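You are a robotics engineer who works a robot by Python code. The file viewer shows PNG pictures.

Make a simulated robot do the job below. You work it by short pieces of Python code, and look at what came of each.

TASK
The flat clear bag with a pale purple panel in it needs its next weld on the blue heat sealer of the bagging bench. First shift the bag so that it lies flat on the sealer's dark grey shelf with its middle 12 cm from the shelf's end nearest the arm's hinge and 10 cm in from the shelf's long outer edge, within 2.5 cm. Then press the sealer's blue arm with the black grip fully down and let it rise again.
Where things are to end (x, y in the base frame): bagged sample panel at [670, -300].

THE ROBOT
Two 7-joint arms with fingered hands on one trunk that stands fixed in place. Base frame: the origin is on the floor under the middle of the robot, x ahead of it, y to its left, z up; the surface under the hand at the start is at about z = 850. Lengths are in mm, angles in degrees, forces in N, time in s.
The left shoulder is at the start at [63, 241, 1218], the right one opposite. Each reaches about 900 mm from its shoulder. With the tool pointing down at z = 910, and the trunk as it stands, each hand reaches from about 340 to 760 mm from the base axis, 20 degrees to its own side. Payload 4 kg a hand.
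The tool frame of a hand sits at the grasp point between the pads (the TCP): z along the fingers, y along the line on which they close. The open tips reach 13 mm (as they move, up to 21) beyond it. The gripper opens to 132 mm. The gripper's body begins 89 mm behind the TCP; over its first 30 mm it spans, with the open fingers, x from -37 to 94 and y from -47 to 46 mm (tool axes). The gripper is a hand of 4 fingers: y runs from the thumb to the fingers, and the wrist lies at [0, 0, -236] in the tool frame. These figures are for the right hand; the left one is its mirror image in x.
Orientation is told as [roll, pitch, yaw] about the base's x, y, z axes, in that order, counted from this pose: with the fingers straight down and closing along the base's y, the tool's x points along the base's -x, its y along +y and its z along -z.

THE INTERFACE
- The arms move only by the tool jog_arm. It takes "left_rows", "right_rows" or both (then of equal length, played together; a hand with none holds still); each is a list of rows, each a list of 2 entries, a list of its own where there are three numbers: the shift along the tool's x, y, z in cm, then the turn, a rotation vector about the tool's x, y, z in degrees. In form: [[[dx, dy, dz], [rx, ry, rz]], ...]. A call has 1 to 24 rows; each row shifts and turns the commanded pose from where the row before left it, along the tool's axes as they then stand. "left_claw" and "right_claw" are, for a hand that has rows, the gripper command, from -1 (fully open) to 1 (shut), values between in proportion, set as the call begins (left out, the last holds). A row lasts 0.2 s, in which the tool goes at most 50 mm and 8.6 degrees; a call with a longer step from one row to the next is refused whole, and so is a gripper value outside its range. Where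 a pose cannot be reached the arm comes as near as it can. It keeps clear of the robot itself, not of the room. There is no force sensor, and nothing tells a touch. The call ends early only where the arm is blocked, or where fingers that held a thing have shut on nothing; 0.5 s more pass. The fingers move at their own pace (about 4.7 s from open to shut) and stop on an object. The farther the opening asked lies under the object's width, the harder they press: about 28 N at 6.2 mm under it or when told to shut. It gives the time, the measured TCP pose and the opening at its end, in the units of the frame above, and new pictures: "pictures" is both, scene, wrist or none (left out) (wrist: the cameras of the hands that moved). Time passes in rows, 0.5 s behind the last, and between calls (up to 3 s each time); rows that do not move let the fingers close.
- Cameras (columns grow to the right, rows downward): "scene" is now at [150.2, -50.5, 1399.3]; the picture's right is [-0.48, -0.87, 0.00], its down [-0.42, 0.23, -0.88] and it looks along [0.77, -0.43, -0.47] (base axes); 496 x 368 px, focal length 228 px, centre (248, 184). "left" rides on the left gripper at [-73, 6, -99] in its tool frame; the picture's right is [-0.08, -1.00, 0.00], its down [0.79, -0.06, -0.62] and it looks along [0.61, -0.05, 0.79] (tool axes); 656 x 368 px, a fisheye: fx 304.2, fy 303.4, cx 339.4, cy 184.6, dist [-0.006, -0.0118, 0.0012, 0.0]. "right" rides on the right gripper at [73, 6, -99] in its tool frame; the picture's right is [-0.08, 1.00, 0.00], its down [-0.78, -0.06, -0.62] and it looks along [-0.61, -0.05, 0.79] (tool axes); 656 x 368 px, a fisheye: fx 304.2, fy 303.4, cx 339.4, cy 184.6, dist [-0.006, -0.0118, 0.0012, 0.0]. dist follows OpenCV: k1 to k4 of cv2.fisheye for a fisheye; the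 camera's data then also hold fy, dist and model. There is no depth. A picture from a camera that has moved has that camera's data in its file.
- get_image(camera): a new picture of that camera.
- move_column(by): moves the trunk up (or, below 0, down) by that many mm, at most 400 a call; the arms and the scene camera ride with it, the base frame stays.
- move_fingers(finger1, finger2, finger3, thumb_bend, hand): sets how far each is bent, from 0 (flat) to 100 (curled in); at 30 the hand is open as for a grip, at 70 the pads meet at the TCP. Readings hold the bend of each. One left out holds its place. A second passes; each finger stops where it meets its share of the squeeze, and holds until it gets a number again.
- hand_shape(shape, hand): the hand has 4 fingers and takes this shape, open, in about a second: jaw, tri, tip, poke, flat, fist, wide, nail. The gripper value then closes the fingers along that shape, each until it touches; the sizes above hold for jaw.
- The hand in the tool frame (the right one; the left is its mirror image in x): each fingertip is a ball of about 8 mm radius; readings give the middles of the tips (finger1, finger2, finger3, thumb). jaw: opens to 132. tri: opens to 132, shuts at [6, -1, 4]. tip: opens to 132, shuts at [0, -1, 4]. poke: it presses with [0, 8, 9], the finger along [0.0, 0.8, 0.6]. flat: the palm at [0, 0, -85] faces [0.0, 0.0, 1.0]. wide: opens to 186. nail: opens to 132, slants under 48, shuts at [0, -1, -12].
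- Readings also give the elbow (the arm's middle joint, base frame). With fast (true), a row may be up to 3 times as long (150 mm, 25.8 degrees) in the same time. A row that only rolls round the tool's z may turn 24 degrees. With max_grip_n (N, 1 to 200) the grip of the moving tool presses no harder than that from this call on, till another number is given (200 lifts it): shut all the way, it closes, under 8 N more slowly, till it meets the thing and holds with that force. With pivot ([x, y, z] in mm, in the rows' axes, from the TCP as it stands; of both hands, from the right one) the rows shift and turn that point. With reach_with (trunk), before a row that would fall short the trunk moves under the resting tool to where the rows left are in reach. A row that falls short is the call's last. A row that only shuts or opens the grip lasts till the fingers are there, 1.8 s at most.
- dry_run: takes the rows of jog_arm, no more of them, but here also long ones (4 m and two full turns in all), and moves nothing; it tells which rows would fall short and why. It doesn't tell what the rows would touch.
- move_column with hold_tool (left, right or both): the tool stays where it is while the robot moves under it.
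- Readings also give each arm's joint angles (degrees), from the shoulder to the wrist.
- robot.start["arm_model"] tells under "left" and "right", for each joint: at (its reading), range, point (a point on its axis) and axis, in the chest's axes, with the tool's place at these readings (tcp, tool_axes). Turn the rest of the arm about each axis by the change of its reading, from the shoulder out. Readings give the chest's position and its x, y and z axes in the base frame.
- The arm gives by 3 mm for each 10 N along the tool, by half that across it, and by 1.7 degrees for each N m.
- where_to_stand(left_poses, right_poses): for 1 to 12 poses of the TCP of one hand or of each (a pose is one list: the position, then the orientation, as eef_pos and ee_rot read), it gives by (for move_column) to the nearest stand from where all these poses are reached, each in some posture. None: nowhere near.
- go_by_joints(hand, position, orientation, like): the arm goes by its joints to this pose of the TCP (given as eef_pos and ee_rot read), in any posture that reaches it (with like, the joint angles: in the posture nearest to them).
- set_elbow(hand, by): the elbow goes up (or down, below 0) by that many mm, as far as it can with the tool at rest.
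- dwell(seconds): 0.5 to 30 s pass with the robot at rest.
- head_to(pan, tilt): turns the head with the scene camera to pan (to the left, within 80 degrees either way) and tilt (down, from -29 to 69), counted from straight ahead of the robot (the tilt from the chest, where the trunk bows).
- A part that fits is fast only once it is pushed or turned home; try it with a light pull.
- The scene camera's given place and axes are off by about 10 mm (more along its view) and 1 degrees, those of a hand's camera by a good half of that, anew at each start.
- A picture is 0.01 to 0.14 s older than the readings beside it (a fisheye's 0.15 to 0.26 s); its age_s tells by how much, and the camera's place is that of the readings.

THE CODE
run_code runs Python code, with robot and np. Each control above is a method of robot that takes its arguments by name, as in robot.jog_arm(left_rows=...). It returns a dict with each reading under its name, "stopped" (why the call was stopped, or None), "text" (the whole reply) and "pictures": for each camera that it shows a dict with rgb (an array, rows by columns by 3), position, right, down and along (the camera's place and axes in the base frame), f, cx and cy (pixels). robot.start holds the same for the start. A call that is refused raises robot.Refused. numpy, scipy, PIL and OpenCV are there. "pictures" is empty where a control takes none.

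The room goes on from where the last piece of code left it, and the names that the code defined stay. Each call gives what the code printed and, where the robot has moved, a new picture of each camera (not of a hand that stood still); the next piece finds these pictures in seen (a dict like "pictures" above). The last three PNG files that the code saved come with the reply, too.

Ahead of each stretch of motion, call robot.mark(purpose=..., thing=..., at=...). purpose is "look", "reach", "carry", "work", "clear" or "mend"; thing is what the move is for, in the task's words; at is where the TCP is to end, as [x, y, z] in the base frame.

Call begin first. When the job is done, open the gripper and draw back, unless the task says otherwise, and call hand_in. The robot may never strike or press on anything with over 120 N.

Request:
begin()

```text
The code runs in /workdir/runs/start0.
clock: 0.0
left_eef_pos: [389.4, 8.5, 1431.8]
left_ee_rot: [0.0, 0.0, 0.0]
left_width: 131.9
left_shape: jaw
left_bend: [30.0, 30.0, 30.0, 30.0]
left_fingertips: [[-22.6, 74.6, 5.9], [-1.2, 73.5, 5.3], [22.3, 74.2, 5.3], [0.7, -76.0, 4.0]]
left_joint angles: [167.8, -2.2, 47.2, 59.9, -10.2, -107.8, 133.4]
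left_elbow: [174.0, 203.2, 1543.8]
right_eef_pos: [407.5, -340.6, 1383.8]
right_ee_rot: [0.0, 0.0, 0.0]
right_width: 132.0
right_shape: jaw
right_bend: [30.0, 30.0, 30.0, 30.0]
right_fingertips: [[22.8, 73.3, 4.4], [0.7, 73.8, 5.1], [-22.9, 73.5, 5.4], [0.3, -75.4, 4.1]]
right_joint angles: [168.7, 42.2, 46.1, 82.1, 136.9, 113.2, 118.4]
right_elbow: [152.5, -453.6, 1473.0]
trunk travel left (down, up): [-231.0, 120.0]
chest position: [43.4, 0.2, 1219.3]
chest axes: [[0.9987, 0.0, -0.0514], [0.0, 1.0, 0.0], [0.0514, 0.0, 0.9987]]
head pan, tilt: [-29.0, 28.4]
at 0 s; pictures: scene, right, left
```

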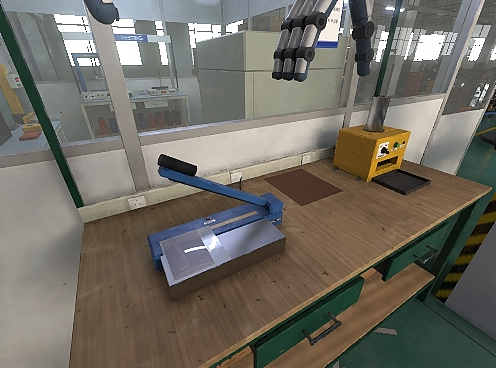

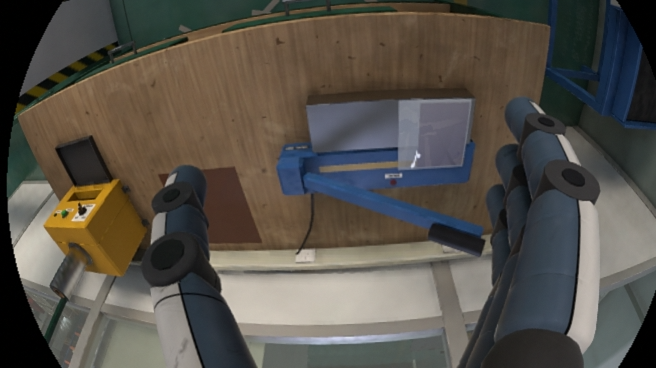

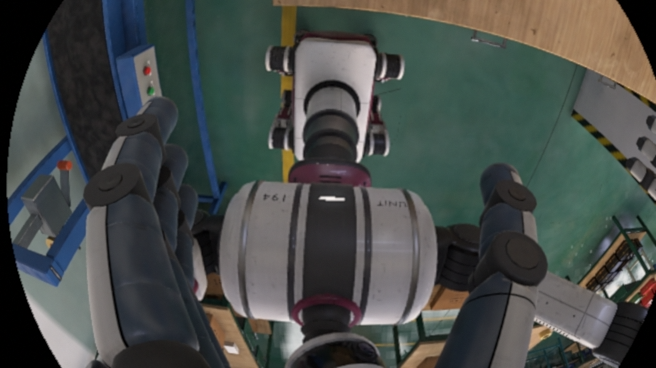

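```python
from PIL import Image
import cv2
s=robot.start
print(s.keys())
print(s['arm_model'])
for k,p in s['pictures'].items():
    print(k,{a:b for a,b in p.items() if a!='rgb'})
def up(p,box,sc,name):
    im=Image.fromarray(p['rgb']).crop(box); im=im.resize((im.width*sc,im.height*sc),Image.BICUBIC); im.save(name)
P0=s['pictures']
up(P0['scene'],(130,140,310,310),6,'a.png')
up(P0['right'],(260,70,510,270),5,'b.png')
```

```text
dict_keys(['stopped', 'text', 'clock', 'left_eef_pos', 'left_ee_rot', 'left_width', 'left_shape', 'left_bend', 'left_fingertips', 'left_joint angles', 'left_elbow', 'right_eef_pos', 'right_ee_rot', 'right_width', 'right_shape', 'right_bend', 'right_fingertips', 'right_joint angles', 'right_elbow', 'trunk travel left (down, up)', 'chest position', 'chest axes', 'head pan, tilt', 'pictures', 'arm_model'])
{'left': {'at': [167.75, -2.16, 47.23, 59.94, -10.15, -107.8, 133.37], 'range': [[-66.0, 170.0], [-23.0, 147.0], [-147.0, 147.0], [2.0, 144.0], [-164.0, 164.0], [-115.0, 115.0], [-172.0, 172.0]], 'point': [[20.0, 170.2, 0.0], [20.0, 241.2, 0.0], [41.8, 237.3, 100.5], [112.8, 205.9, 329.9], [176.8, 149.8, 392.8], [322.3, 9.0, 466.3], [325.2, 9.0, 411.4]], 'axis': [[0.0, -1.0, 0.0], [-0.9772, 0.0, 0.2122], [-0.212, 0.0377, -0.9765], [0.7229, 0.6785, -0.1307], [-0.6754, 0.6538, -0.341], [-0.6858, -0.7269, -0.0354], [-0.0516, 0.0001, 0.9987]], 'slides': [False, False, False, False, False, False, False], 'tcp': [334.5, 8.9, 230.3], 'tool_axes': [[-0.9987, 0.0, -0.0516], [0.0, 1.0, -0.0001], [0.0516, -0.0001, -0.9987]]}, 'right': {'at': [168.73, 42.21, 46.08, 82.09, 136.85, 113.24, 118.37], 'range': [[-66.0, 170.0], [-23.0, 147.0], [-147.0, 147.0], [2.0, 144.0], [-164.0, 164.0], [-115.0, 115.0], [-172.0, 172.0]], 'point': [[20.0, -170.2, 0.0], [20.0,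 -241.2, 0.0], [34.9, -310.4, 74.8], [93.2, -455.6, 259.6], [174.2, -433.8, 324.3], [343.8, -339.9, 418.1], [346.6, -339.9, 363.2]], 'axis': [[0.0, -1.0, 0.0], [0.9807, 0.0, -0.1954], [0.1447, -0.6719, 0.7264], [-0.6154, 0.5138, 0.5978], [0.7874, 0.436, 0.4358], [-0.4741, 0.8801, -0.024], [0.0513, 0.0004, -0.9987]], 'slides': [False, False, False, False, False, False, False], 'tcp': [355.9, -339.8, 182.1], 'tool_axes': [[-0.9987, 0.0004, -0.0513], [0.0004, 1.0, 0.0005], [0.0513, 0.0004, -0.9987]]}}
scene {'position': array([ 150.2,  -50.5, 1399.3]), 'right': array([-0.4846, -0.8748,  0.    ]), 'down': array([-0.4155,  0.2302, -0.88  ]), 'along': array([ 0.7698, -0.4264, -0.475 ]), 'f': 228.5, 'cx': 248.0, 'cy': 184.0, 'age_s': 0.056}
right {'position': array([ 335.1, -334.3, 1480.4]), 'right': array([ 0.0771,  0.9971, -0.0013]), 'down': array([ 0.7837, -0.0598,  0.6182]), 'along': array([ 0.6163, -0.0487, -0.786 ]), 'f': 304.2, 'cx': 339.4, 'cy': 184.6, 'fy': 303.4, 'dist': array([-0.006 , -0.0118,  0.0012,  0.    ]), 'model': 'fisheye', 'age_s': 0.167}
left {'position': array([ 463.5,   13.5, 1530.7]), 'right': array([ 7.610e-02, -9.971e-01,  9.000e-04]), 'down': array([-0.7848, -0.0594,  0.6169]), 'along': array([-0.615 , -0.0477, -0.7871]), 'f': 304.2, 'cx': 339.4, 'cy': 184.6, 'fy': 303.4, 'dist': array([-0.006 , -0.0118,  0.0012,  0.    ]), 'model': 'fisheye', 'age_s': 0.226}
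at 0 s; pictures: a.png, b.png
```

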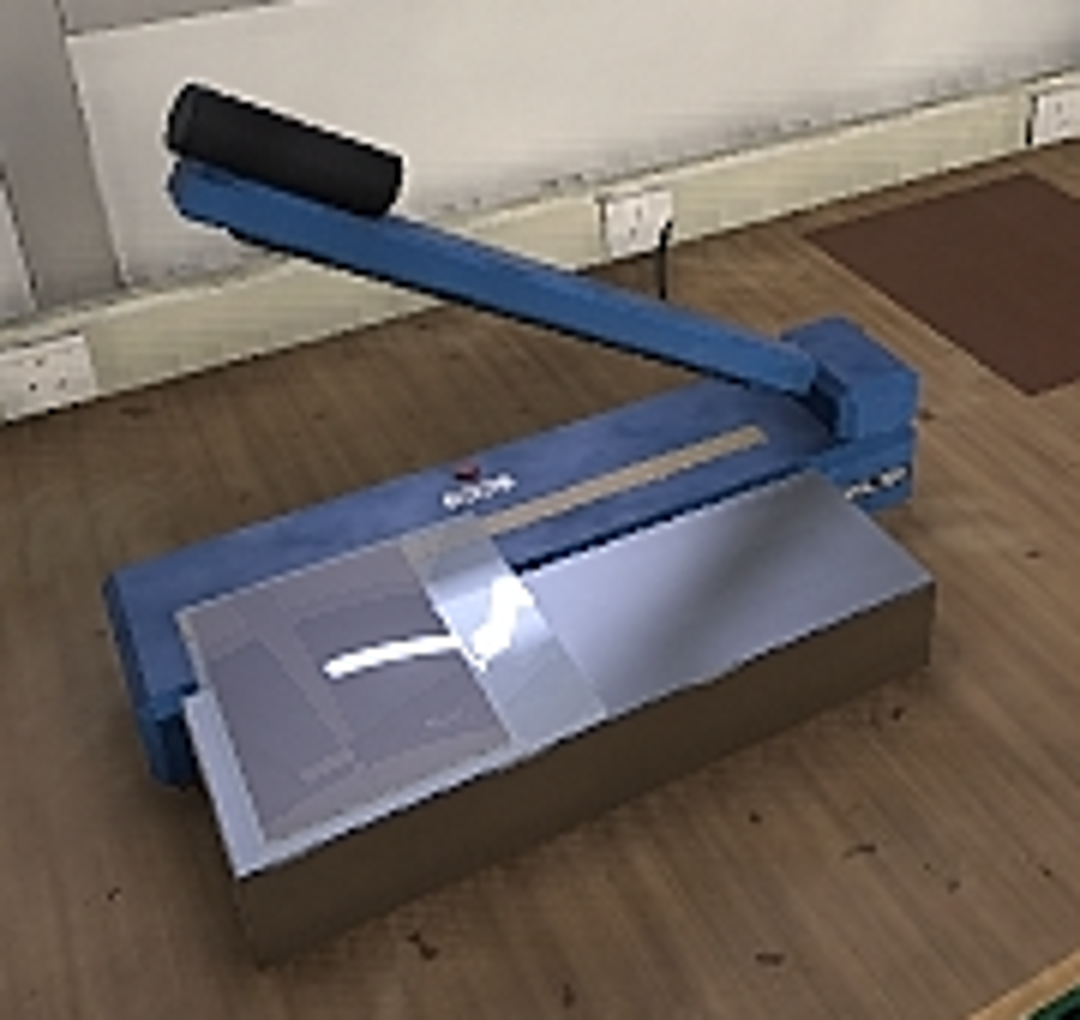

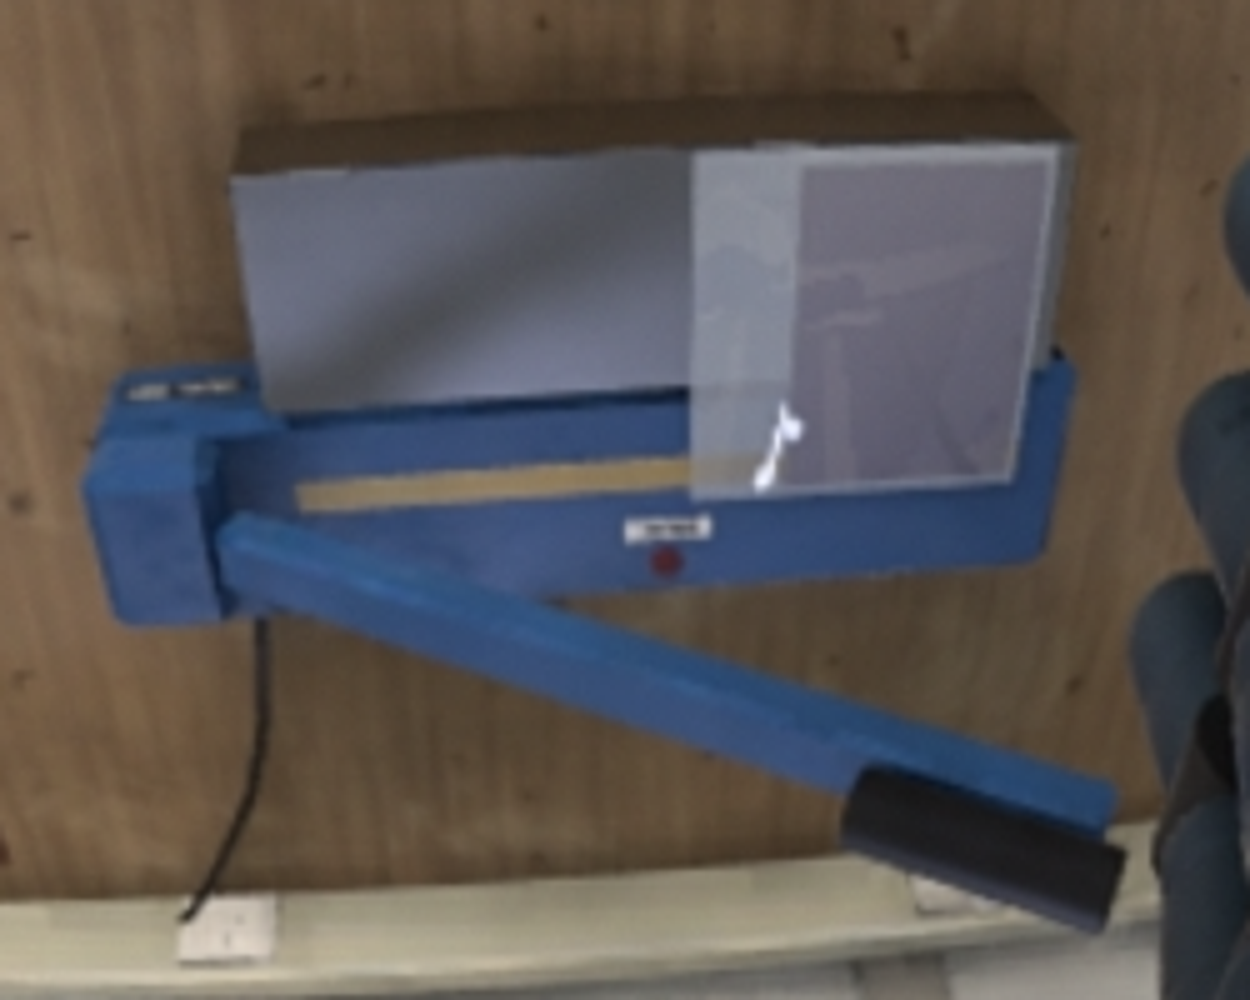

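```python
from scipy.spatial.transform import Rotation as Rot
np.set_printoptions(precision=1,suppress=True,linewidth=160)
def ray(p,u,v):
    if p.get('model')=='fisheye':
        K=np.array([[p['f'],0,p['cx']],[0,p['fy'],p['cy']],[0,0,1.]])
        x,y=cv2.fisheye.undistortPoints(np.array([[[u,v]]],float),K,np.array(p['dist'],float))[0,0]
    else:
        x,y=(u-p['cx'])/p['f'],(v-p['cy'])/p['f']
    d=x*np.array(p['right'])+y*np.array(p['down'])+np.array(p['along'])
    return np.array(p['position'],float),d/np.linalg.norm(d)
def onz(p,u,v,z):
    o,d=ray(p,u,v); return o+d*(z-o[2])/d[2]
def tri(rays):
    A=np.zeros((3,3));b=np.zeros(3)
    for o,d in rays:
        M=np.eye(3)-np.outer(d,d);A+=M;b+=M@o
    X=np.linalg.solve(A,b)
    return X,[round(float(np.linalg.norm(np.cross(X-o,d))),1) for o,d in rays]
def proj(p,X):
    X=np.atleast_2d(X)-p['position']
    c=np.stack([X@p['right'],X@p['down'],X@p['along']],1)
    if p.get('model')=='fisheye':
        r=np.hypot(c[:,0],c[:,1]);th=np.arctan2(r,c[:,2]);k=p['dist']
        td=th*(1+k[0]*th**2+k[1]*th**4+k[2]*th**6+k[3]*th**8)
        return np.stack([p['cx']+p['f']*td*c[:,0]/r,p['cy']+p['fy']*td*c[:,1]/r],1)
    return np.stack([p['cx']+p['f']*c[:,0]/c[:,2],p['cy']+p['f']*c[:,1]/c[:,2]],1)
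sa=lambda x,y:(130+x/6-.5,140+y/6-.5)
sb=lambda x,y:(260+x/5-.5,70+y/5-.5)
pts={'shelf outer hinge':((934,579),(232,180)),'shelf outer far':((240,877),(1075,140)),'shelf inner hinge':((815,469),(268,415)),
'shelf bottom hinge':((929,660),(243,130)),'shelf bottom far':((258,966),(1032,92)),
'bag outer hinge':((607,712),(692,152)),'bag outer far':((266,847),(1058,148)),'bag inner far':((177,612),(1012,483)),'bag inner hinge':((474,516),(692,498)),
'strip end':((762,432),(298,498)),'red':((467,473),(667,561)),'grip end':((180,118),(1115,888)),'grip start':((392,185),(853,808)),'panel oh':((512,742),(802,167)),'blk':((917,372),(85,482))}
for k,(a,b) in pts.items():
    X,e=tri([ray(P0['scene'],*sa(*a)),ray(P0['right'],*sb(*b))]);print(k,X,e)
```

```text
shelf outer hinge [ 571.8 -418.7  919.1] [2.6, 2.6]
shelf outer far [571.8 -65.  910.3] [2.3, 2.3]
shelf inner hinge [ 686.6 -419.   914.5] [2.0, 2.0]
shelf bottom hinge [ 571.5 -419.9  862.7] [2.0, 2.0]
shelf bottom far [571.1 -63.7 854.5] [2.5, 2.5]
bag outer hinge [ 574.4 -233.6  915. ] [3.3, 3.3]
bag outer far [571.3 -77.4 921.2] [2.6, 2.6]
bag inner far [749.2 -70.5 909.8] [0.9, 0.9]
bag inner hinge [ 746.9 -230.2  911.5] [1.0, 1.0]
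strip end [ 732.3 -410.7  915. ] [2.4, 2.4]
red [ 783.3 -240.4  912.8] [2.1, 2.1]
grip end [ 731.6 -117.4 1176.4] [3.1, 3.1]
grip start [ 731.3 -203.5 1126.7] [2.2, 2.2]
panel oh [ 581.9 -188.2  913.6] [1.8, 1.8]
blk [ 690.3 -494.3  955. ] [4.3, 4.3]
at 0 s; pictures: none, as the robot has not moved
```

```python
R0=np.diag([-1.,1,-1])
def RM(rpy): return Rot.from_euler('xyz',rpy,degrees=True).as_matrix()@R0
cmd={'p':np.array(s['right_eef_pos'],float),'R':RM(s['right_ee_rot'])}
def rows_from(poses,p=None,R=None):
    p=cmd['p'] if p is None else p; R=cmd['R'] if R is None else R
    rows=[]
    for q,S in poses:
        rows.append([(R.T@(q-p)/10).tolist(),Rot.from_matrix(R.T@S).as_rotvec(degrees=True).tolist()]);p,R=q,S
    return rows
def line(q,S,n,p=None,R=None,ease=True):
    p=cmd['p'] if p is None else p; R=cmd['R'] if R is None else R
    q=np.array(q,float);rv=Rot.from_matrix(R.T@S).as_rotvec();out=[]
    for i in range(1,n+1):
        t=i/n
        if ease:t=0.5*t+0.5*(0.5-0.5*np.cos(np.pi*t))
        out.append((p+(q-p)*t,R@Rot.from_rotvec(rv*t).as_matrix()))
    return out
def show(r):
    for k in ['stopped','clock','right_eef_pos','right_ee_rot','right_width','right_bend','right_fingertips','right_joint angles','right_elbow','chest position']: print(k,r.get(k))
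    print('cmd',cmd['p'],'meas-cmd',np.array(r['right_eef_pos'])-cmd['p'])
    print('tips',np.array(r['right_eef_pos'])+np.array(r['right_fingertips'])@RM(r['right_ee_rot']).T)
def go(poses,**kw):
    r=robot.jog_arm(right_rows=rows_from(poses),**kw)
    cmd['p'],cmd['R']=poses[-1]; show(r); return r
way=[(np.array(q,float),RM([0,0,0])) for q in [(625,-135,1000),(625,-135,930),(635,-285,930),(635,-285,1000),(635,-200,1200),(731,-170,1200),(731,-120,1000)]]
print(robot.dry_run(right_rows=rows_from(way))['text'])
for z in (910,915):
  for k in ['shelf outer hinge','shelf outer far','bag outer hinge','bag outer far','bag inner far','bag inner hinge']:
    print(z,k,onz(P0['scene'],*sa(*pts[k][0]),z),onz(P0['right'],*sb(*pts[k][1]),z))
```

```text
right hand would fall short: row 6, 7 (row 6: the arm is stretched; short by 47.0 mm and 0.0 degrees; the last pose is in reach with the trunk moved by -150.0 mm; with reach_with the robot looks for a place from which the rows are in reach)
right fingertips at the last pose, as now bent (base frame): [[709.0, -45.0, 994.0], [732.0, -45.0, 994.0], [755.0, -45.0, 994.0], [732.0, -194.0, 995.0]]
910 shelf outer hinge [ 582.4 -424.6  910. ] [ 573.4 -421.6  910. ]
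910 shelf outer far [574.5 -63.7 910. ] [569.9 -66.8 910. ]
910 bag outer hinge [ 582.3 -234.   910. ] [ 573.6 -234.9  910. ]
910 bag outer far [584.1 -76.5 910. ] [573.8 -74.4 910. ]
910 bag inner far [750.2 -70.  910. ] [748.2 -71.3 910. ]
910 bag inner hinge [ 749.9 -230.4  910. ] [ 746.9 -230.6  910. ]
915 shelf outer hinge [ 578.  -420.8  915. ] [ 571.3 -420.8  915. ]
915 shelf outer far [570.2 -63.6 915. ] [567.9 -69.1 915. ]
915 bag outer hinge [ 577.9 -232.2  915. ] [ 571.6 -235.8  915. ]
915 bag outer far [579.6 -76.3 915. ] [571.7 -76.7 915. ]
915 bag inner far [744.1 -69.8 915. ] [744.5 -73.6 915. ]
915 bag inner hinge [ 743.8 -228.5  915. ] [ 743.3 -231.5  915. ]
at 0 s; pictures: scene
```

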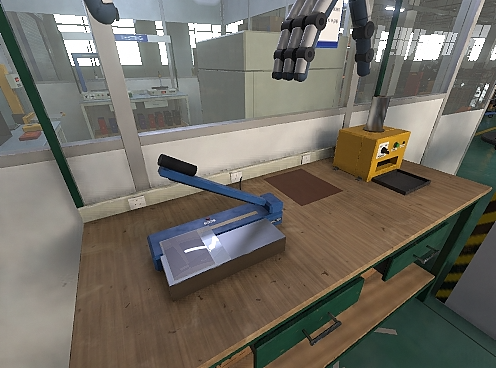

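```python
robot.mark(purpose='reach',thing='flat clear bag with the pale purple panel',at=[625,-135,930])
r=go(line((625,-135,975),RM([0,0,0]),17),right_claw=0.22,pictures='both')
print(r['text'])
```

```text
stopped None
clock 4.0
right_eef_pos [626.0, -134.1, 974.9]
right_ee_rot [0.0, 0.1, 0.0]
right_width 51.0
right_bend [55.0, 55.0, 55.0, 54.0]
right_fingertips [[23.1, 32.4, 5.2], [0.5, 33.8, 5.3], [-22.7, 33.4, 4.7], [0.2, -35.3, 2.7]]
right_joint angles [116.1, 13.4, 44.3, 70.9, 128.2, 64.2, 129.0]
right_elbow [383.5, -298.9, 1331.5]
chest position [43.3, 0.2, 1219.1]
cmd [ 625. -135.  975.] meas-cmd [ 1.   0.9 -0.1]
tips [[ 602.9 -101.7  969.7]
 [ 625.5 -100.3  969.6]
 [ 648.7 -100.7  970.2]
 [ 625.8 -169.4  972.2]]
clock: 4.0
left_eef_pos: [389.2, 8.5, 1431.9]
left_ee_rot: [0.0, 0.0, 0.0]
left_width: 131.9
left_shape: jaw
left_bend: [30.0, 30.0, 30.0, 30.0]
left_fingertips: [[-22.6, 74.6, 5.9], [-1.2, 73.5, 5.3], [22.3, 74.2, 5.3], [0.7, -76.0, 4.0]]
left_joint angles: [167.8, -2.2, 47.2, 59.9, -10.1, -107.8, 133.4]
left_elbow: [174.0, 203.2, 1543.8]
right_eef_pos: [626.0, -134.1, 974.9]
right_ee_rot: [0.0, 0.1, 0.0]
right_width: 51.0
right_shape: jaw
right_bend: [55.0, 55.0, 55.0, 54.0]
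right_fingertips: [[23.1, 32.4, 5.2], [0.5, 33.8, 5.3], [-22.7, 33.4, 4.7], [0.2, -35.3, 2.7]]
right_joint angles: [116.1, 13.4, 44.3, 70.9, 128.2, 64.2, 129.0]
right_elbow: [383.5, -298.9, 1331.5]
right joints allow a turn about the tool's z of: [60.0, -310.0]
trunk travel left (down, up): [-231.0, 120.0]
chest position: [43.3, 0.2, 1219.1]
chest axes: [[0.9987, 0.0, -0.0515], [0.0, 1.0, 0.0], [0.0515, 0.0, 0.9987]]
head pan, tilt: [-29.0, 28.4]
at 4 s; pictures: scene, right
```

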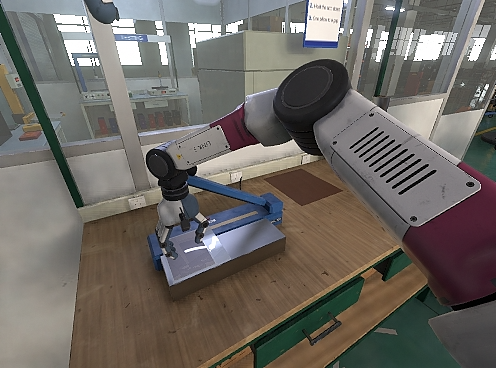

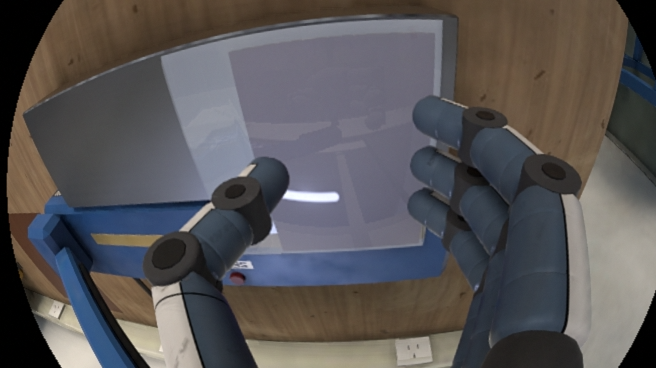

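```python
P1=dict(seen)
up(P1['right'],(0,0,328,300),4,'a.png');up(P1['right'],(300,0,500,300),4,'b.png');up(P1['scene'],(130,110,310,310),5,'c.png')
print({a:b for a,b in P1['right'].items() if a!='rgb'})
```

```text
{'position': array([ 552.9, -127.7, 1072.6]), 'right': array([0.1, 1. , 0. ]), 'down': array([ 0.8, -0.1,  0.6]), 'along': array([ 0.6, -0. , -0.8]), 'f': 304.2, 'cx': 339.4, 'cy': 184.6, 'fy': 303.4, 'dist': array([-0., -0.,  0.,  0.]), 'model': 'fisheye', 'age_s': 0.172}
at 4 s; pictures: a.png, b.png, c.png
```

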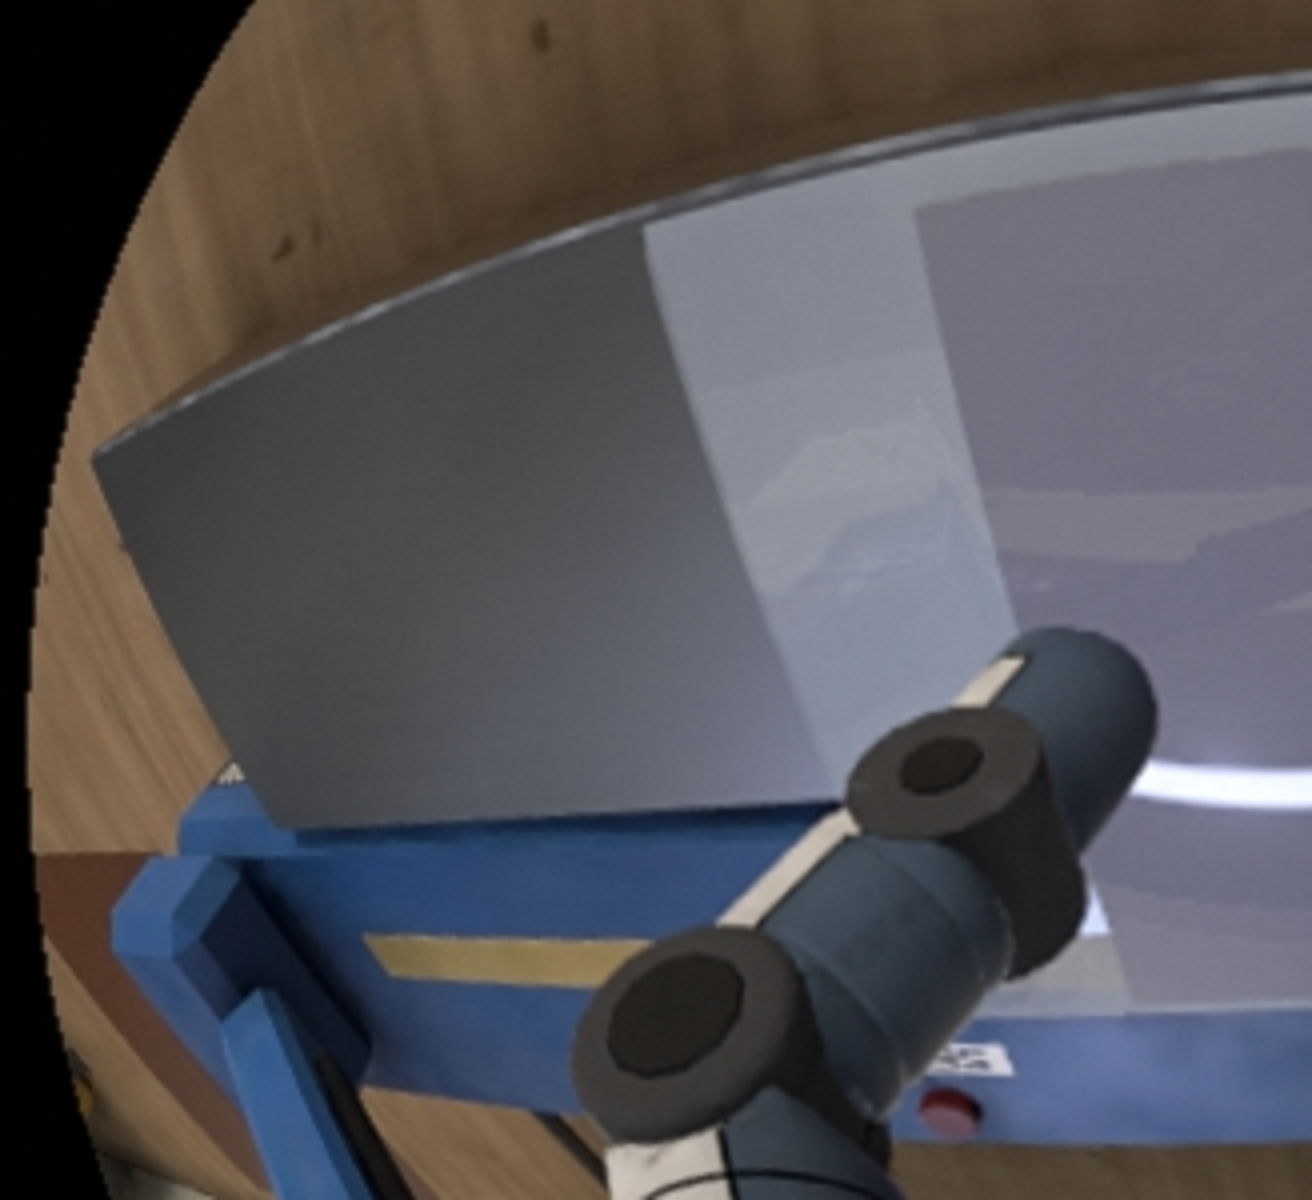

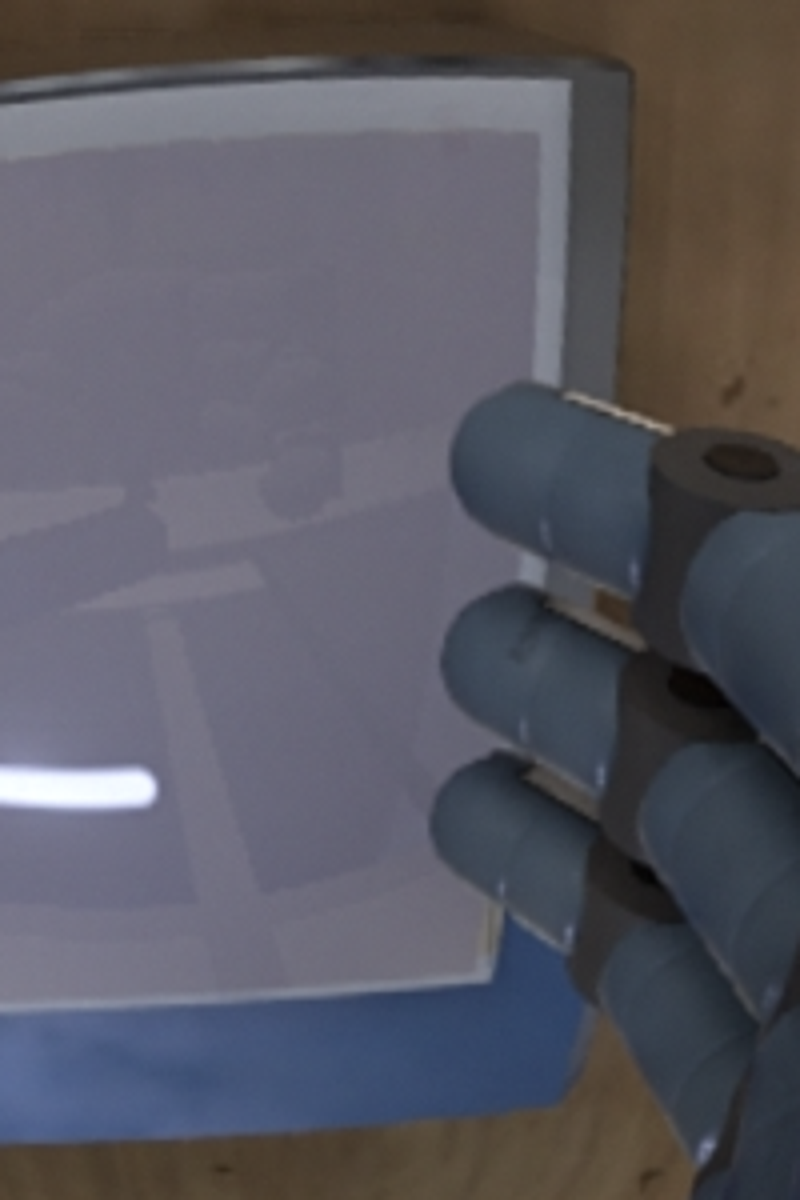

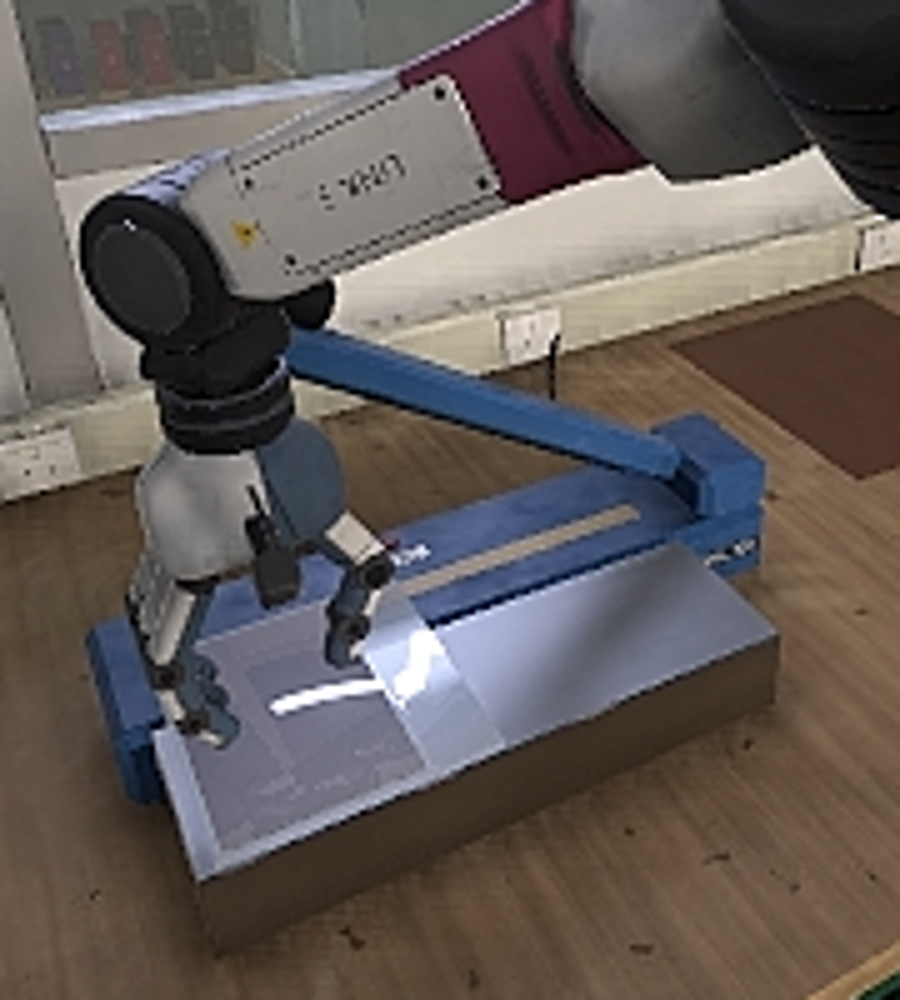

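```python
ca=lambda x,y:(x/4-.5,y/4-.5)
cb=lambda x,y:(300+x/4-.5,y/4-.5)
p1={'shelf outer hinge':ca(92,457),'shelf outer far':cb(634,64),'shelf inner hinge':ca(281,829),'bag outer hinge':ca(642,226),'bag outer far':cb(571,80),'bag inner far':cb(493,981),'strip end':ca(376,955),'red':ca(948,1117),'panel oh':ca(914,209)}
for k,c in p1.items():
    a,b=pts[k]
    X,e=tri([ray(P0['scene'],*sa(*a)),ray(P0['right'],*sb(*b)),ray(P1['right'],*c)])
    X2,e2=tri([ray(P0['right'],*sb(*b)),ray(P1['right'],*c)])
    print(k,X,e,X2,e2,onz(P1['right'],*c,912))
```

```text
shelf outer hinge [ 574.7 -420.4  912.7] [3.9, 2.5, 2.2] [ 573.9 -421.7  909.4] [0.3, 0.3] [ 573.8 -417.3  912. ]
shelf outer far [570.4 -65.5 911.7] [2.7, 2.0, 0.8] [570.1 -65.8 909.5] [0.7, 0.7] [569.6 -66.  912. ]
shelf inner hinge [ 687.5 -419.6  911.9] [2.9, 1.4, 1.9] [ 687.2 -420.8  909.8] [0.3, 0.3] [ 685.  -416.5  912. ]
bag outer hinge [ 574.1 -233.4  914.9] [3.4, 3.2, 0.7] [ 573.7 -235.2  910.9] [0.4, 0.4] [ 574.  -234.7  912. ]
bag outer far [571.4 -77.5 921. ] [2.8, 2.5, 0.4] [572.4 -75.6 913.2] [0.2, 0.2] [572.4 -75.  912. ]
bag inner far [749.6 -71.  909.5] [1.3, 0.9, 1.2] [745.7 -73.1 913.2] [0.4, 0.4] [746.8 -73.1 912. ]
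strip end [ 732.4 -411.   913.5] [3.3, 1.7, 1.9] [ 732.1 -412.5  911.5] [0.3, 0.3] [ 731.2 -411.4  912. ]
red [ 778.9 -240.9  917.2] [3.2, 1.8, 1.7] [ 777.6 -242.4  917.8] [0.4, 0.4] [ 786.7 -246.6  912. ]
panel oh [ 580.7 -188.5  915.3] [2.2, 1.6, 0.8] [ 580.5 -189.7  914. ] [0.4, 0.4] [ 581.2 -190.7  912. ]
at 4 s; pictures: none, as the robot has not moved
```

```python
robot.mark(purpose='reach',thing='flat clear bag with the pale purple panel',at=[625,-135,923])
S=RM([1.3,0,0])
r=go([(np.array([625,-135,z],float),S) for z in (963,947,935,928,925,923)],pictures='wrist')
```

```text
stopped None
clock 5.8
right_eef_pos [626.2, -134.0, 927.3]
right_ee_rot [0.9, -0.2, -0.1]
right_width 51.3
right_bend [55.0, 55.0, 55.0, 54.0]
right_fingertips [[23.7, 34.9, 4.9], [0.5, 33.9, 5.6], [-23.2, 34.1, 5.1], [0.2, -35.3, 2.7]]
right_joint angles [111.6, 13.1, 43.3, 70.2, 126.5, 59.6, 129.2]
right_elbow [391.7, -295.9, 1305.9]
chest position [43.2, -0.4, 1219.4]
cmd [ 625. -135.  923.] meas-cmd [1.2 1.  4.3]
tips [[ 602.6  -99.   922.9]
 [ 625.8 -100.   922.2]
 [ 649.5  -99.9  922.8]
 [ 625.9 -169.3  924. ]]
at 6 s; pictures: scene, right
```

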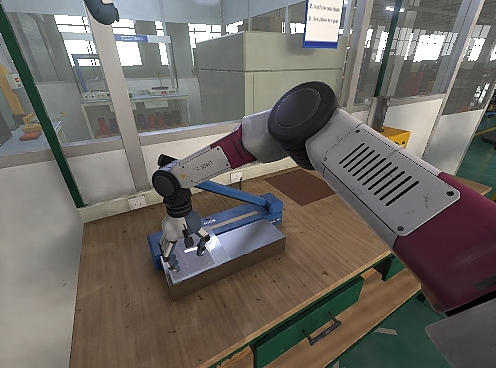

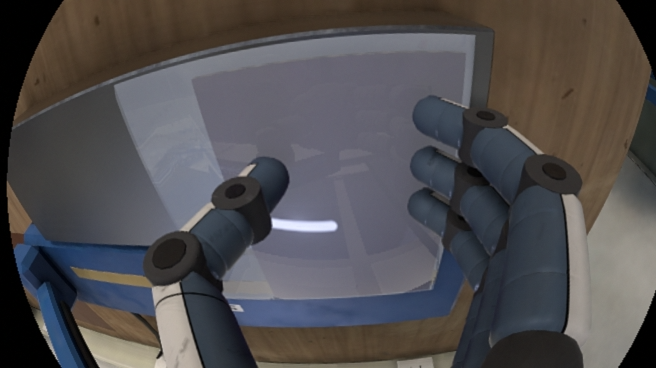

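```python
P2=dict(seen)
robot.mark(purpose='carry',thing='flat clear bag with the pale purple panel',at=[636,-282,927])
r=go([(np.array([625+11*d/147,-135-d,924.3]),S) for d in (4,13,25,38,51)],pictures='wrist')
```

```text
stopped None
clock 7.3
right_eef_pos [629.4, -184.5, 928.6]
right_ee_rot [1.0, -0.2, -0.1]
right_width 51.4
right_bend [54.0, 54.0, 54.0, 55.0]
right_fingertips [[23.7, 34.9, 4.9], [0.5, 33.9, 5.6], [-23.2, 34.1, 5.1], [-0.2, -36.7, 4.4]]
right_joint angles [112.2, 18.6, 42.2, 71.4, 125.6, 59.6, 125.0]
right_elbow [385.4, -329.2, 1301.2]
chest position [43.5, 0.1, 1219.4]
cmd [ 628.8 -186.   924.3] meas-cmd [0.6 1.5 4.3]
tips [[ 605.8 -149.5  924.2]
 [ 629.  -150.5  923.6]
 [ 652.7 -150.4  924.2]
 [ 629.6 -221.1  923.6]]
at 8 s; pictures: scene, right
```

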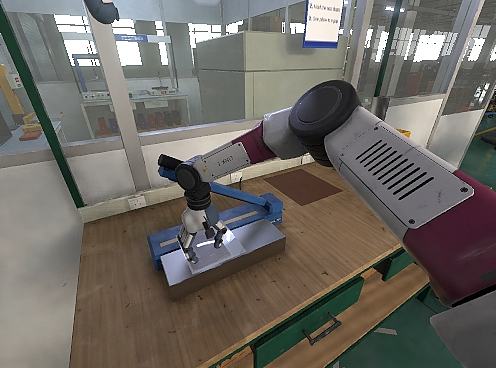

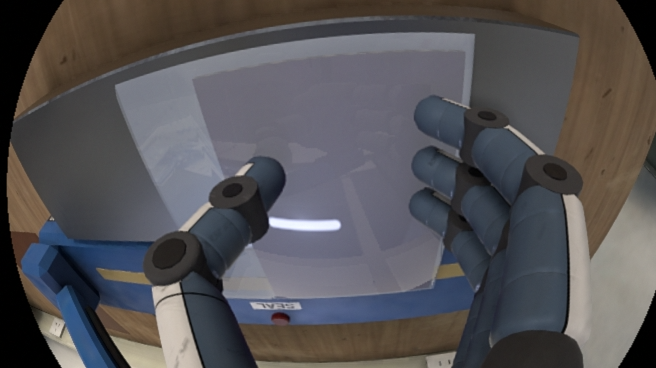

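```python
r=go([(np.array([625+11*d/147,-135-d,924.8]),S) for d in (60,74,89,104,119,132,142,147)],pictures='wrist')
P3=r['pictures']
up(P3['right'],(0,0,656,368),2,'a.png')
```

```text
stopped None
clock 9.8
right_eef_pos [636.8, -280.0, 927.9]
right_ee_rot [0.9, -0.2, 0.0]
right_width 53.1
right_bend [54.0, 54.0, 54.0, 53.0]
right_fingertips [[23.7, 34.9, 4.9], [0.5, 33.9, 5.6], [-23.2, 34.1, 5.1], [-0.5, -37.5, 4.4]]
right_joint angles [112.0, 27.7, 40.9, 69.1, 124.4, 61.3, 114.9]
right_elbow [364.2, -379.6, 1298.8]
chest position [43.7, -0.2, 1219.3]
cmd [ 636.  -282.   924.8] meas-cmd [0.8 2.  3.1]
tips [[ 613.1 -245.   923.5]
 [ 636.3 -246.   922.8]
 [ 660.  -245.8  923.4]
 [ 637.3 -317.4  922.9]]
at 10 s; pictures: scene, right, a.png
```

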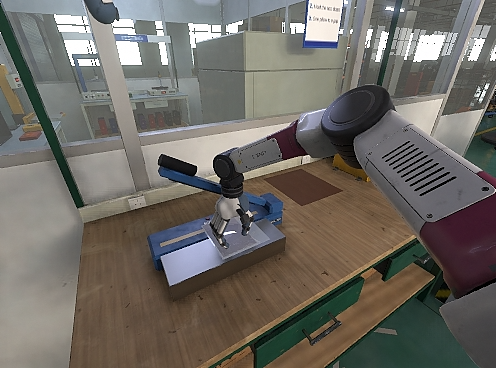

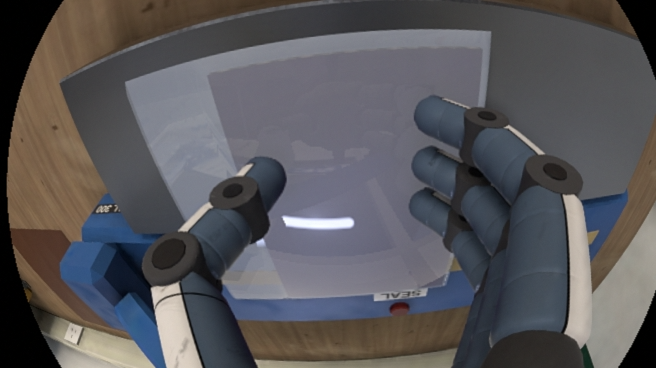

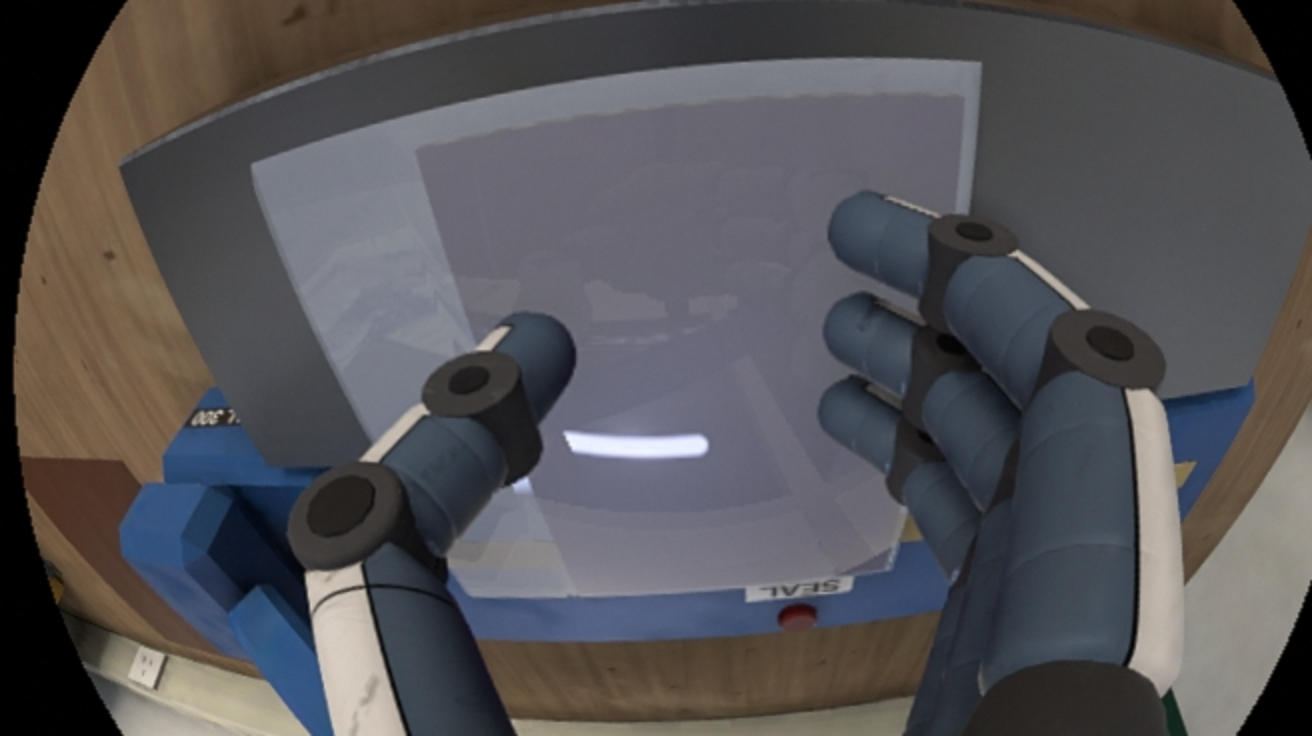

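```python
h=lambda x,y:(x/2-.5,y/2-.5)
C=np.array([onz(P3['right'],*h(*c),914.5) for c in [(251,163),(981,62),(892,570),(467,596)]]);print(C,C.mean(0))
for c in [(119,166),(268,466),(700,0),(1252,381)]: print(onz(P3['right'],*h(*c),911))
# arm geometry on the plane x=732
def onx(p,u,v,x):
    o,d=ray(p,u,v); return o+d*(x-o[0])/d[0]
for n,c,x in [('grip axis end',(1115,888),732),('grip axis start',(853,803),732),('arm end near bottom',(1115,790),717),('arm end near top',(1112,828),717),('arm start near bottom',(243,512),717),('arm start near top',(222,538),717),('arm start far top',(228,590),747)]:
    print(n,onx(P0['right'],*sb(*c),x))
for n,c,x in [('grip axis end',(182,118),732),('grip axis start',(393,185),732),('grip top end',(195,85),732),('grip top start',(402,157),732),('arm start near bottom',(805,393),717),('arm end near bottom',(185,215),717)]:
    print(n,onx(P0['scene'],*sa(*c),x))
print(tri([ray(P0['right'],*sb(243,512)),ray(P1['right'],*ca(263,987)),ray(P3['right'],*h(262,586))]))
print(tri([ray(P0['right'],*sb(222,535)),ray(P1['right'],*ca(222,1025)),ray(P3['right'],*h(230,615))]))
up(P0['right'],(410,200,500,270),12,'a.png');up(P0['scene'],(150,145,215,195),16,'b.png');up(P1['scene'],(290,0,350,55),14,'c.png')
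```

```text
[[ 585.3 -369.4  914.5]
 [ 581.4 -217.1  914.5]
 [ 748.1 -212.4  914.5]
 [ 751.5 -367.7  914.5]] [ 666.6 -291.7  914.5]
[ 573.3 -421.2  911. ]
[ 682.8 -420.9  911. ]
[ 570.9 -270.5  911. ]
[678.3 -66.5 911. ]
grip axis end [ 732.  -118.1 1172.8]
grip axis start [ 732.  -203.6 1121.2]
arm end near bottom [ 717.  -111.  1140.6]
arm end near top [ 717.  -118.4 1158. ]
arm start near bottom [ 717.  -433.3  941.6]
arm start near top [ 717.  -440.9  959.8]
arm start far top [ 747.  -442.9  958.1]
grip axis end [ 732.  -116.6 1179. ]
grip axis start [ 732.  -202.7 1128.4]
grip top end [ 732.  -124.3 1192.4]
grip top start [ 732.  -208.5 1141.4]
arm start near bottom [ 717.  -428.1  948.2]
arm end near bottom [ 717.  -108.6 1141.6]
(array([ 717.9, -434.2,  938.6]), [1.1, 0.3, 0.9])
(array([ 717.4, -442.6,  954. ]), [2.1, 0.4, 1.9])
at 10 s; pictures: a.png, b.png, c.png
```

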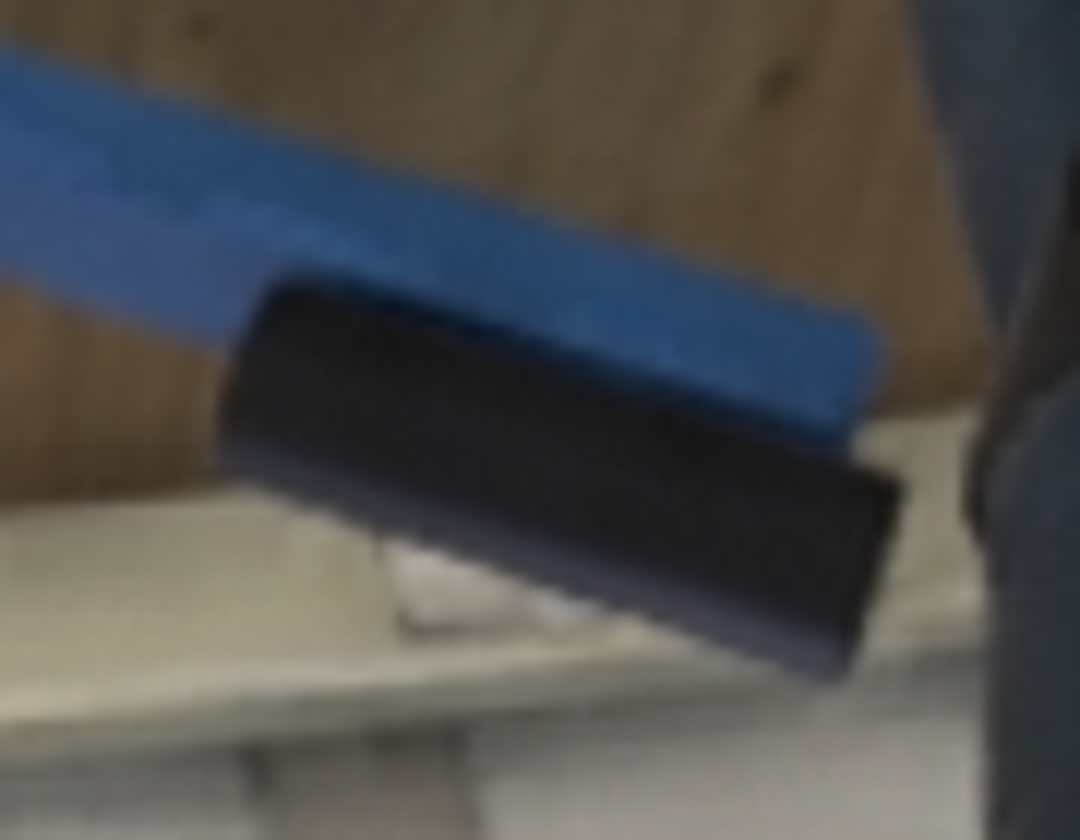

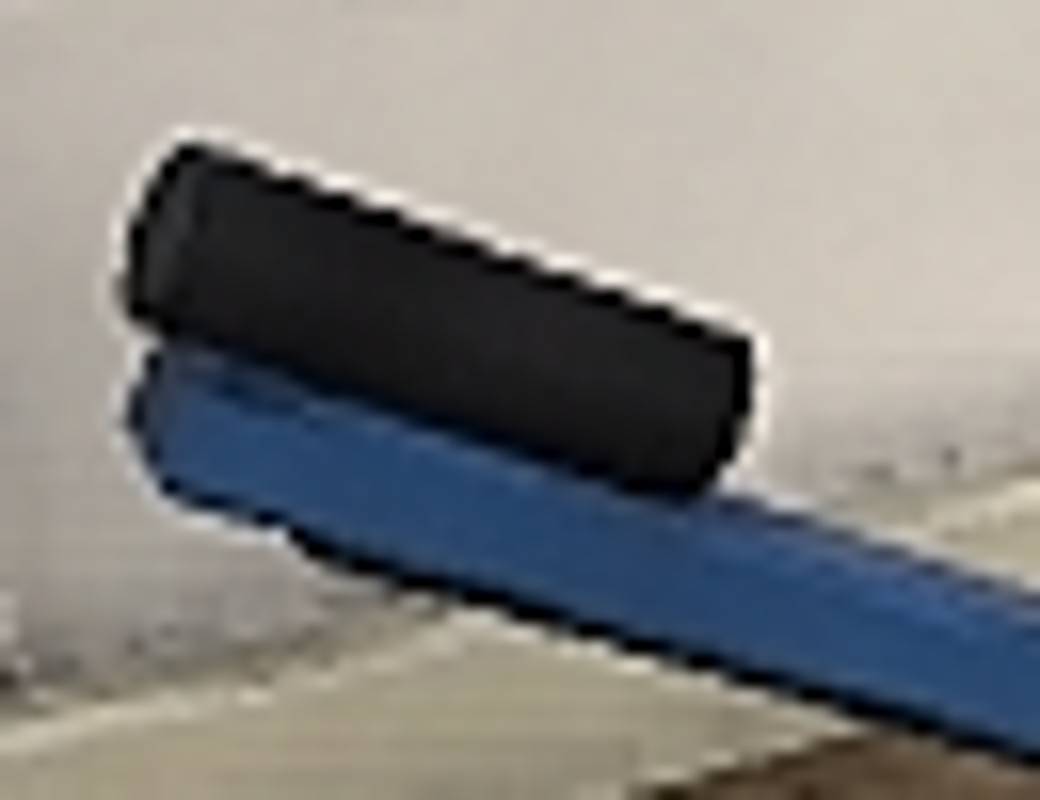

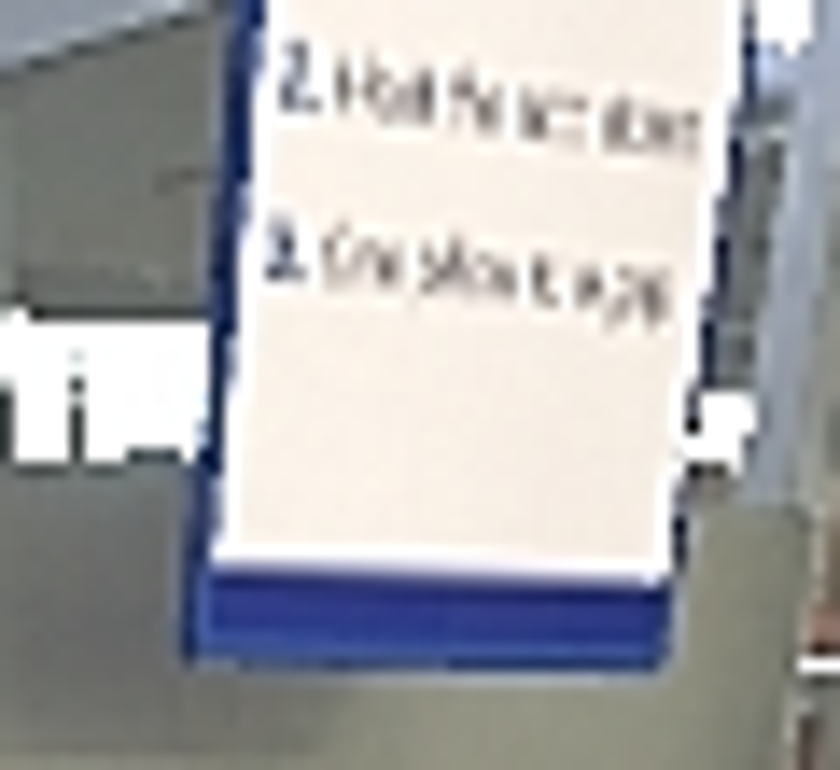

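```python
robot.mark(purpose='carry',thing='flat clear bag with the pale purple panel',at=[640,-292,927])
r=go(line((640,-292.5,925),S,2),pictures='wrist')
P4=r['pictures'];up(P4['right'],(0,0,656,368),2,'a.png')
H=np.array([732.,-460,933])
def press_pose(th,gap=0,sA=362,off=25,pitch=-15):
    A=Rot.from_euler('x',th,degrees=True).as_matrix()
    R=A@RM([0,pitch,0])
    return H+A@np.array([0,sA,off+gap])-R@np.array([11.5,0,26]),R
pE,RE=press_pose(31.5,35)
p0=np.array([640,-292.5,950.])
ctrl=[p0,np.array([630,-280,1130.]),np.array([620,-215,1235.]),pE]
tt=np.linspace(0,1,400)
B=sum(c*((1-tt)**(3-i)*tt**i)[:,None]*q for i,(c,q) in enumerate(zip((1,3,3,1),ctrl)))
L=np.r_[0,np.cumsum(np.linalg.norm(np.diff(B,axis=0),axis=1))]
rv=Rot.from_matrix(S.T@RE).as_rotvec()
app=[]
for f in [.08,.18,.29,.40,.51,.62,.72,.81,.89,.96,1]:
    q=np.array([np.interp(f*L[-1],L,B[:,k]) for k in range(3)]);app.append((q,S@Rot.from_rotvec(rv*f).as_matrix()))
A=Rot.from_euler('x',31.5,degrees=True).as_matrix()
for q,R in app:
    T=(q+np.array([[-23,34,5],[-23,8,5],[0,-36,4],[23,34,5],[-30,45,-50]])@R.T-H)@A
    print(q,np.hypot(T[:,0],T[:,2]-np.clip(T[:,2],0,25))-26)
arc=[press_pose(t) for t in (31.5,25,18,10,5,0,-2)]
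print(robot.dry_run(right_rows=rows_from([(p0,S)]+app+arc))['text'])
```

```text
stopped None
clock 10.7
right_eef_pos [641.1, -290.9, 928.9]
right_ee_rot [0.9, -0.2, -0.1]
right_width 51.0
right_bend [54.0, 54.0, 54.0, 55.0]
right_fingertips [[23.7, 34.9, 4.9], [0.5, 33.9, 5.6], [-23.2, 34.1, 5.1], [0.1, -34.8, 3.4]]
right_joint angles [111.5, 28.3, 41.0, 67.6, 124.7, 62.0, 113.2]
right_elbow [368.3, -390.1, 1293.9]
chest position [43.5, 0.0, 1219.4]
cmd [ 640.  -292.5  925. ] meas-cmd [1.1 1.6 3.9]
tips [[ 617.5 -255.9  924.5]
 [ 640.7 -256.9  923.8]
 [ 664.4 -256.8  924.4]
 [ 641.  -325.6  925. ]]
[ 638.5 -290.1  977.5] [ 73.6  65.5  74.9 110.5  43.8]
[ 636.6 -285.9 1011.7] [57.  52.4 70.4 99.7 41.3]
[ 635.  -279.4 1049. ] [48.  47.6 71.2 93.9 45.2]
[ 634.4 -270.8 1086. ] [47.7 48.1 72.8 93.4 58.1]
[ 635.8 -259.9 1122.3] [49.3 51.8 77.2 92.7 76.2]
[ 641.3 -246.  1157.2] [55.3 58.7 81.4 92.6 94. ]
[ 653.6 -230.5 1185.2] [ 58.5  61.6  79.9  88.2 105.1]
[ 674.9 -215.7 1201.6] [ 54.1  56.6  68.8  74.5 106.3]
[ 700.2 -205.4 1204.8] [ 46.7  48.2  52.4  55.1 101.4]
[ 723.3 -199.7 1201. ] [43.3 43.8 38.9 37.6 96.7]
[ 736.4 -197.4 1197.3] [44.  44.  33.5 28.9 94.9]
every row is in reach
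right fingertips at the last pose, as now bent (base frame): [[716.0, -62.0, 960.0], [738.0, -62.0, 966.0], [761.0, -62.0, 972.0], [738.0, -131.0, 969.0]]
at 11 s; pictures: scene, right, a.png
```

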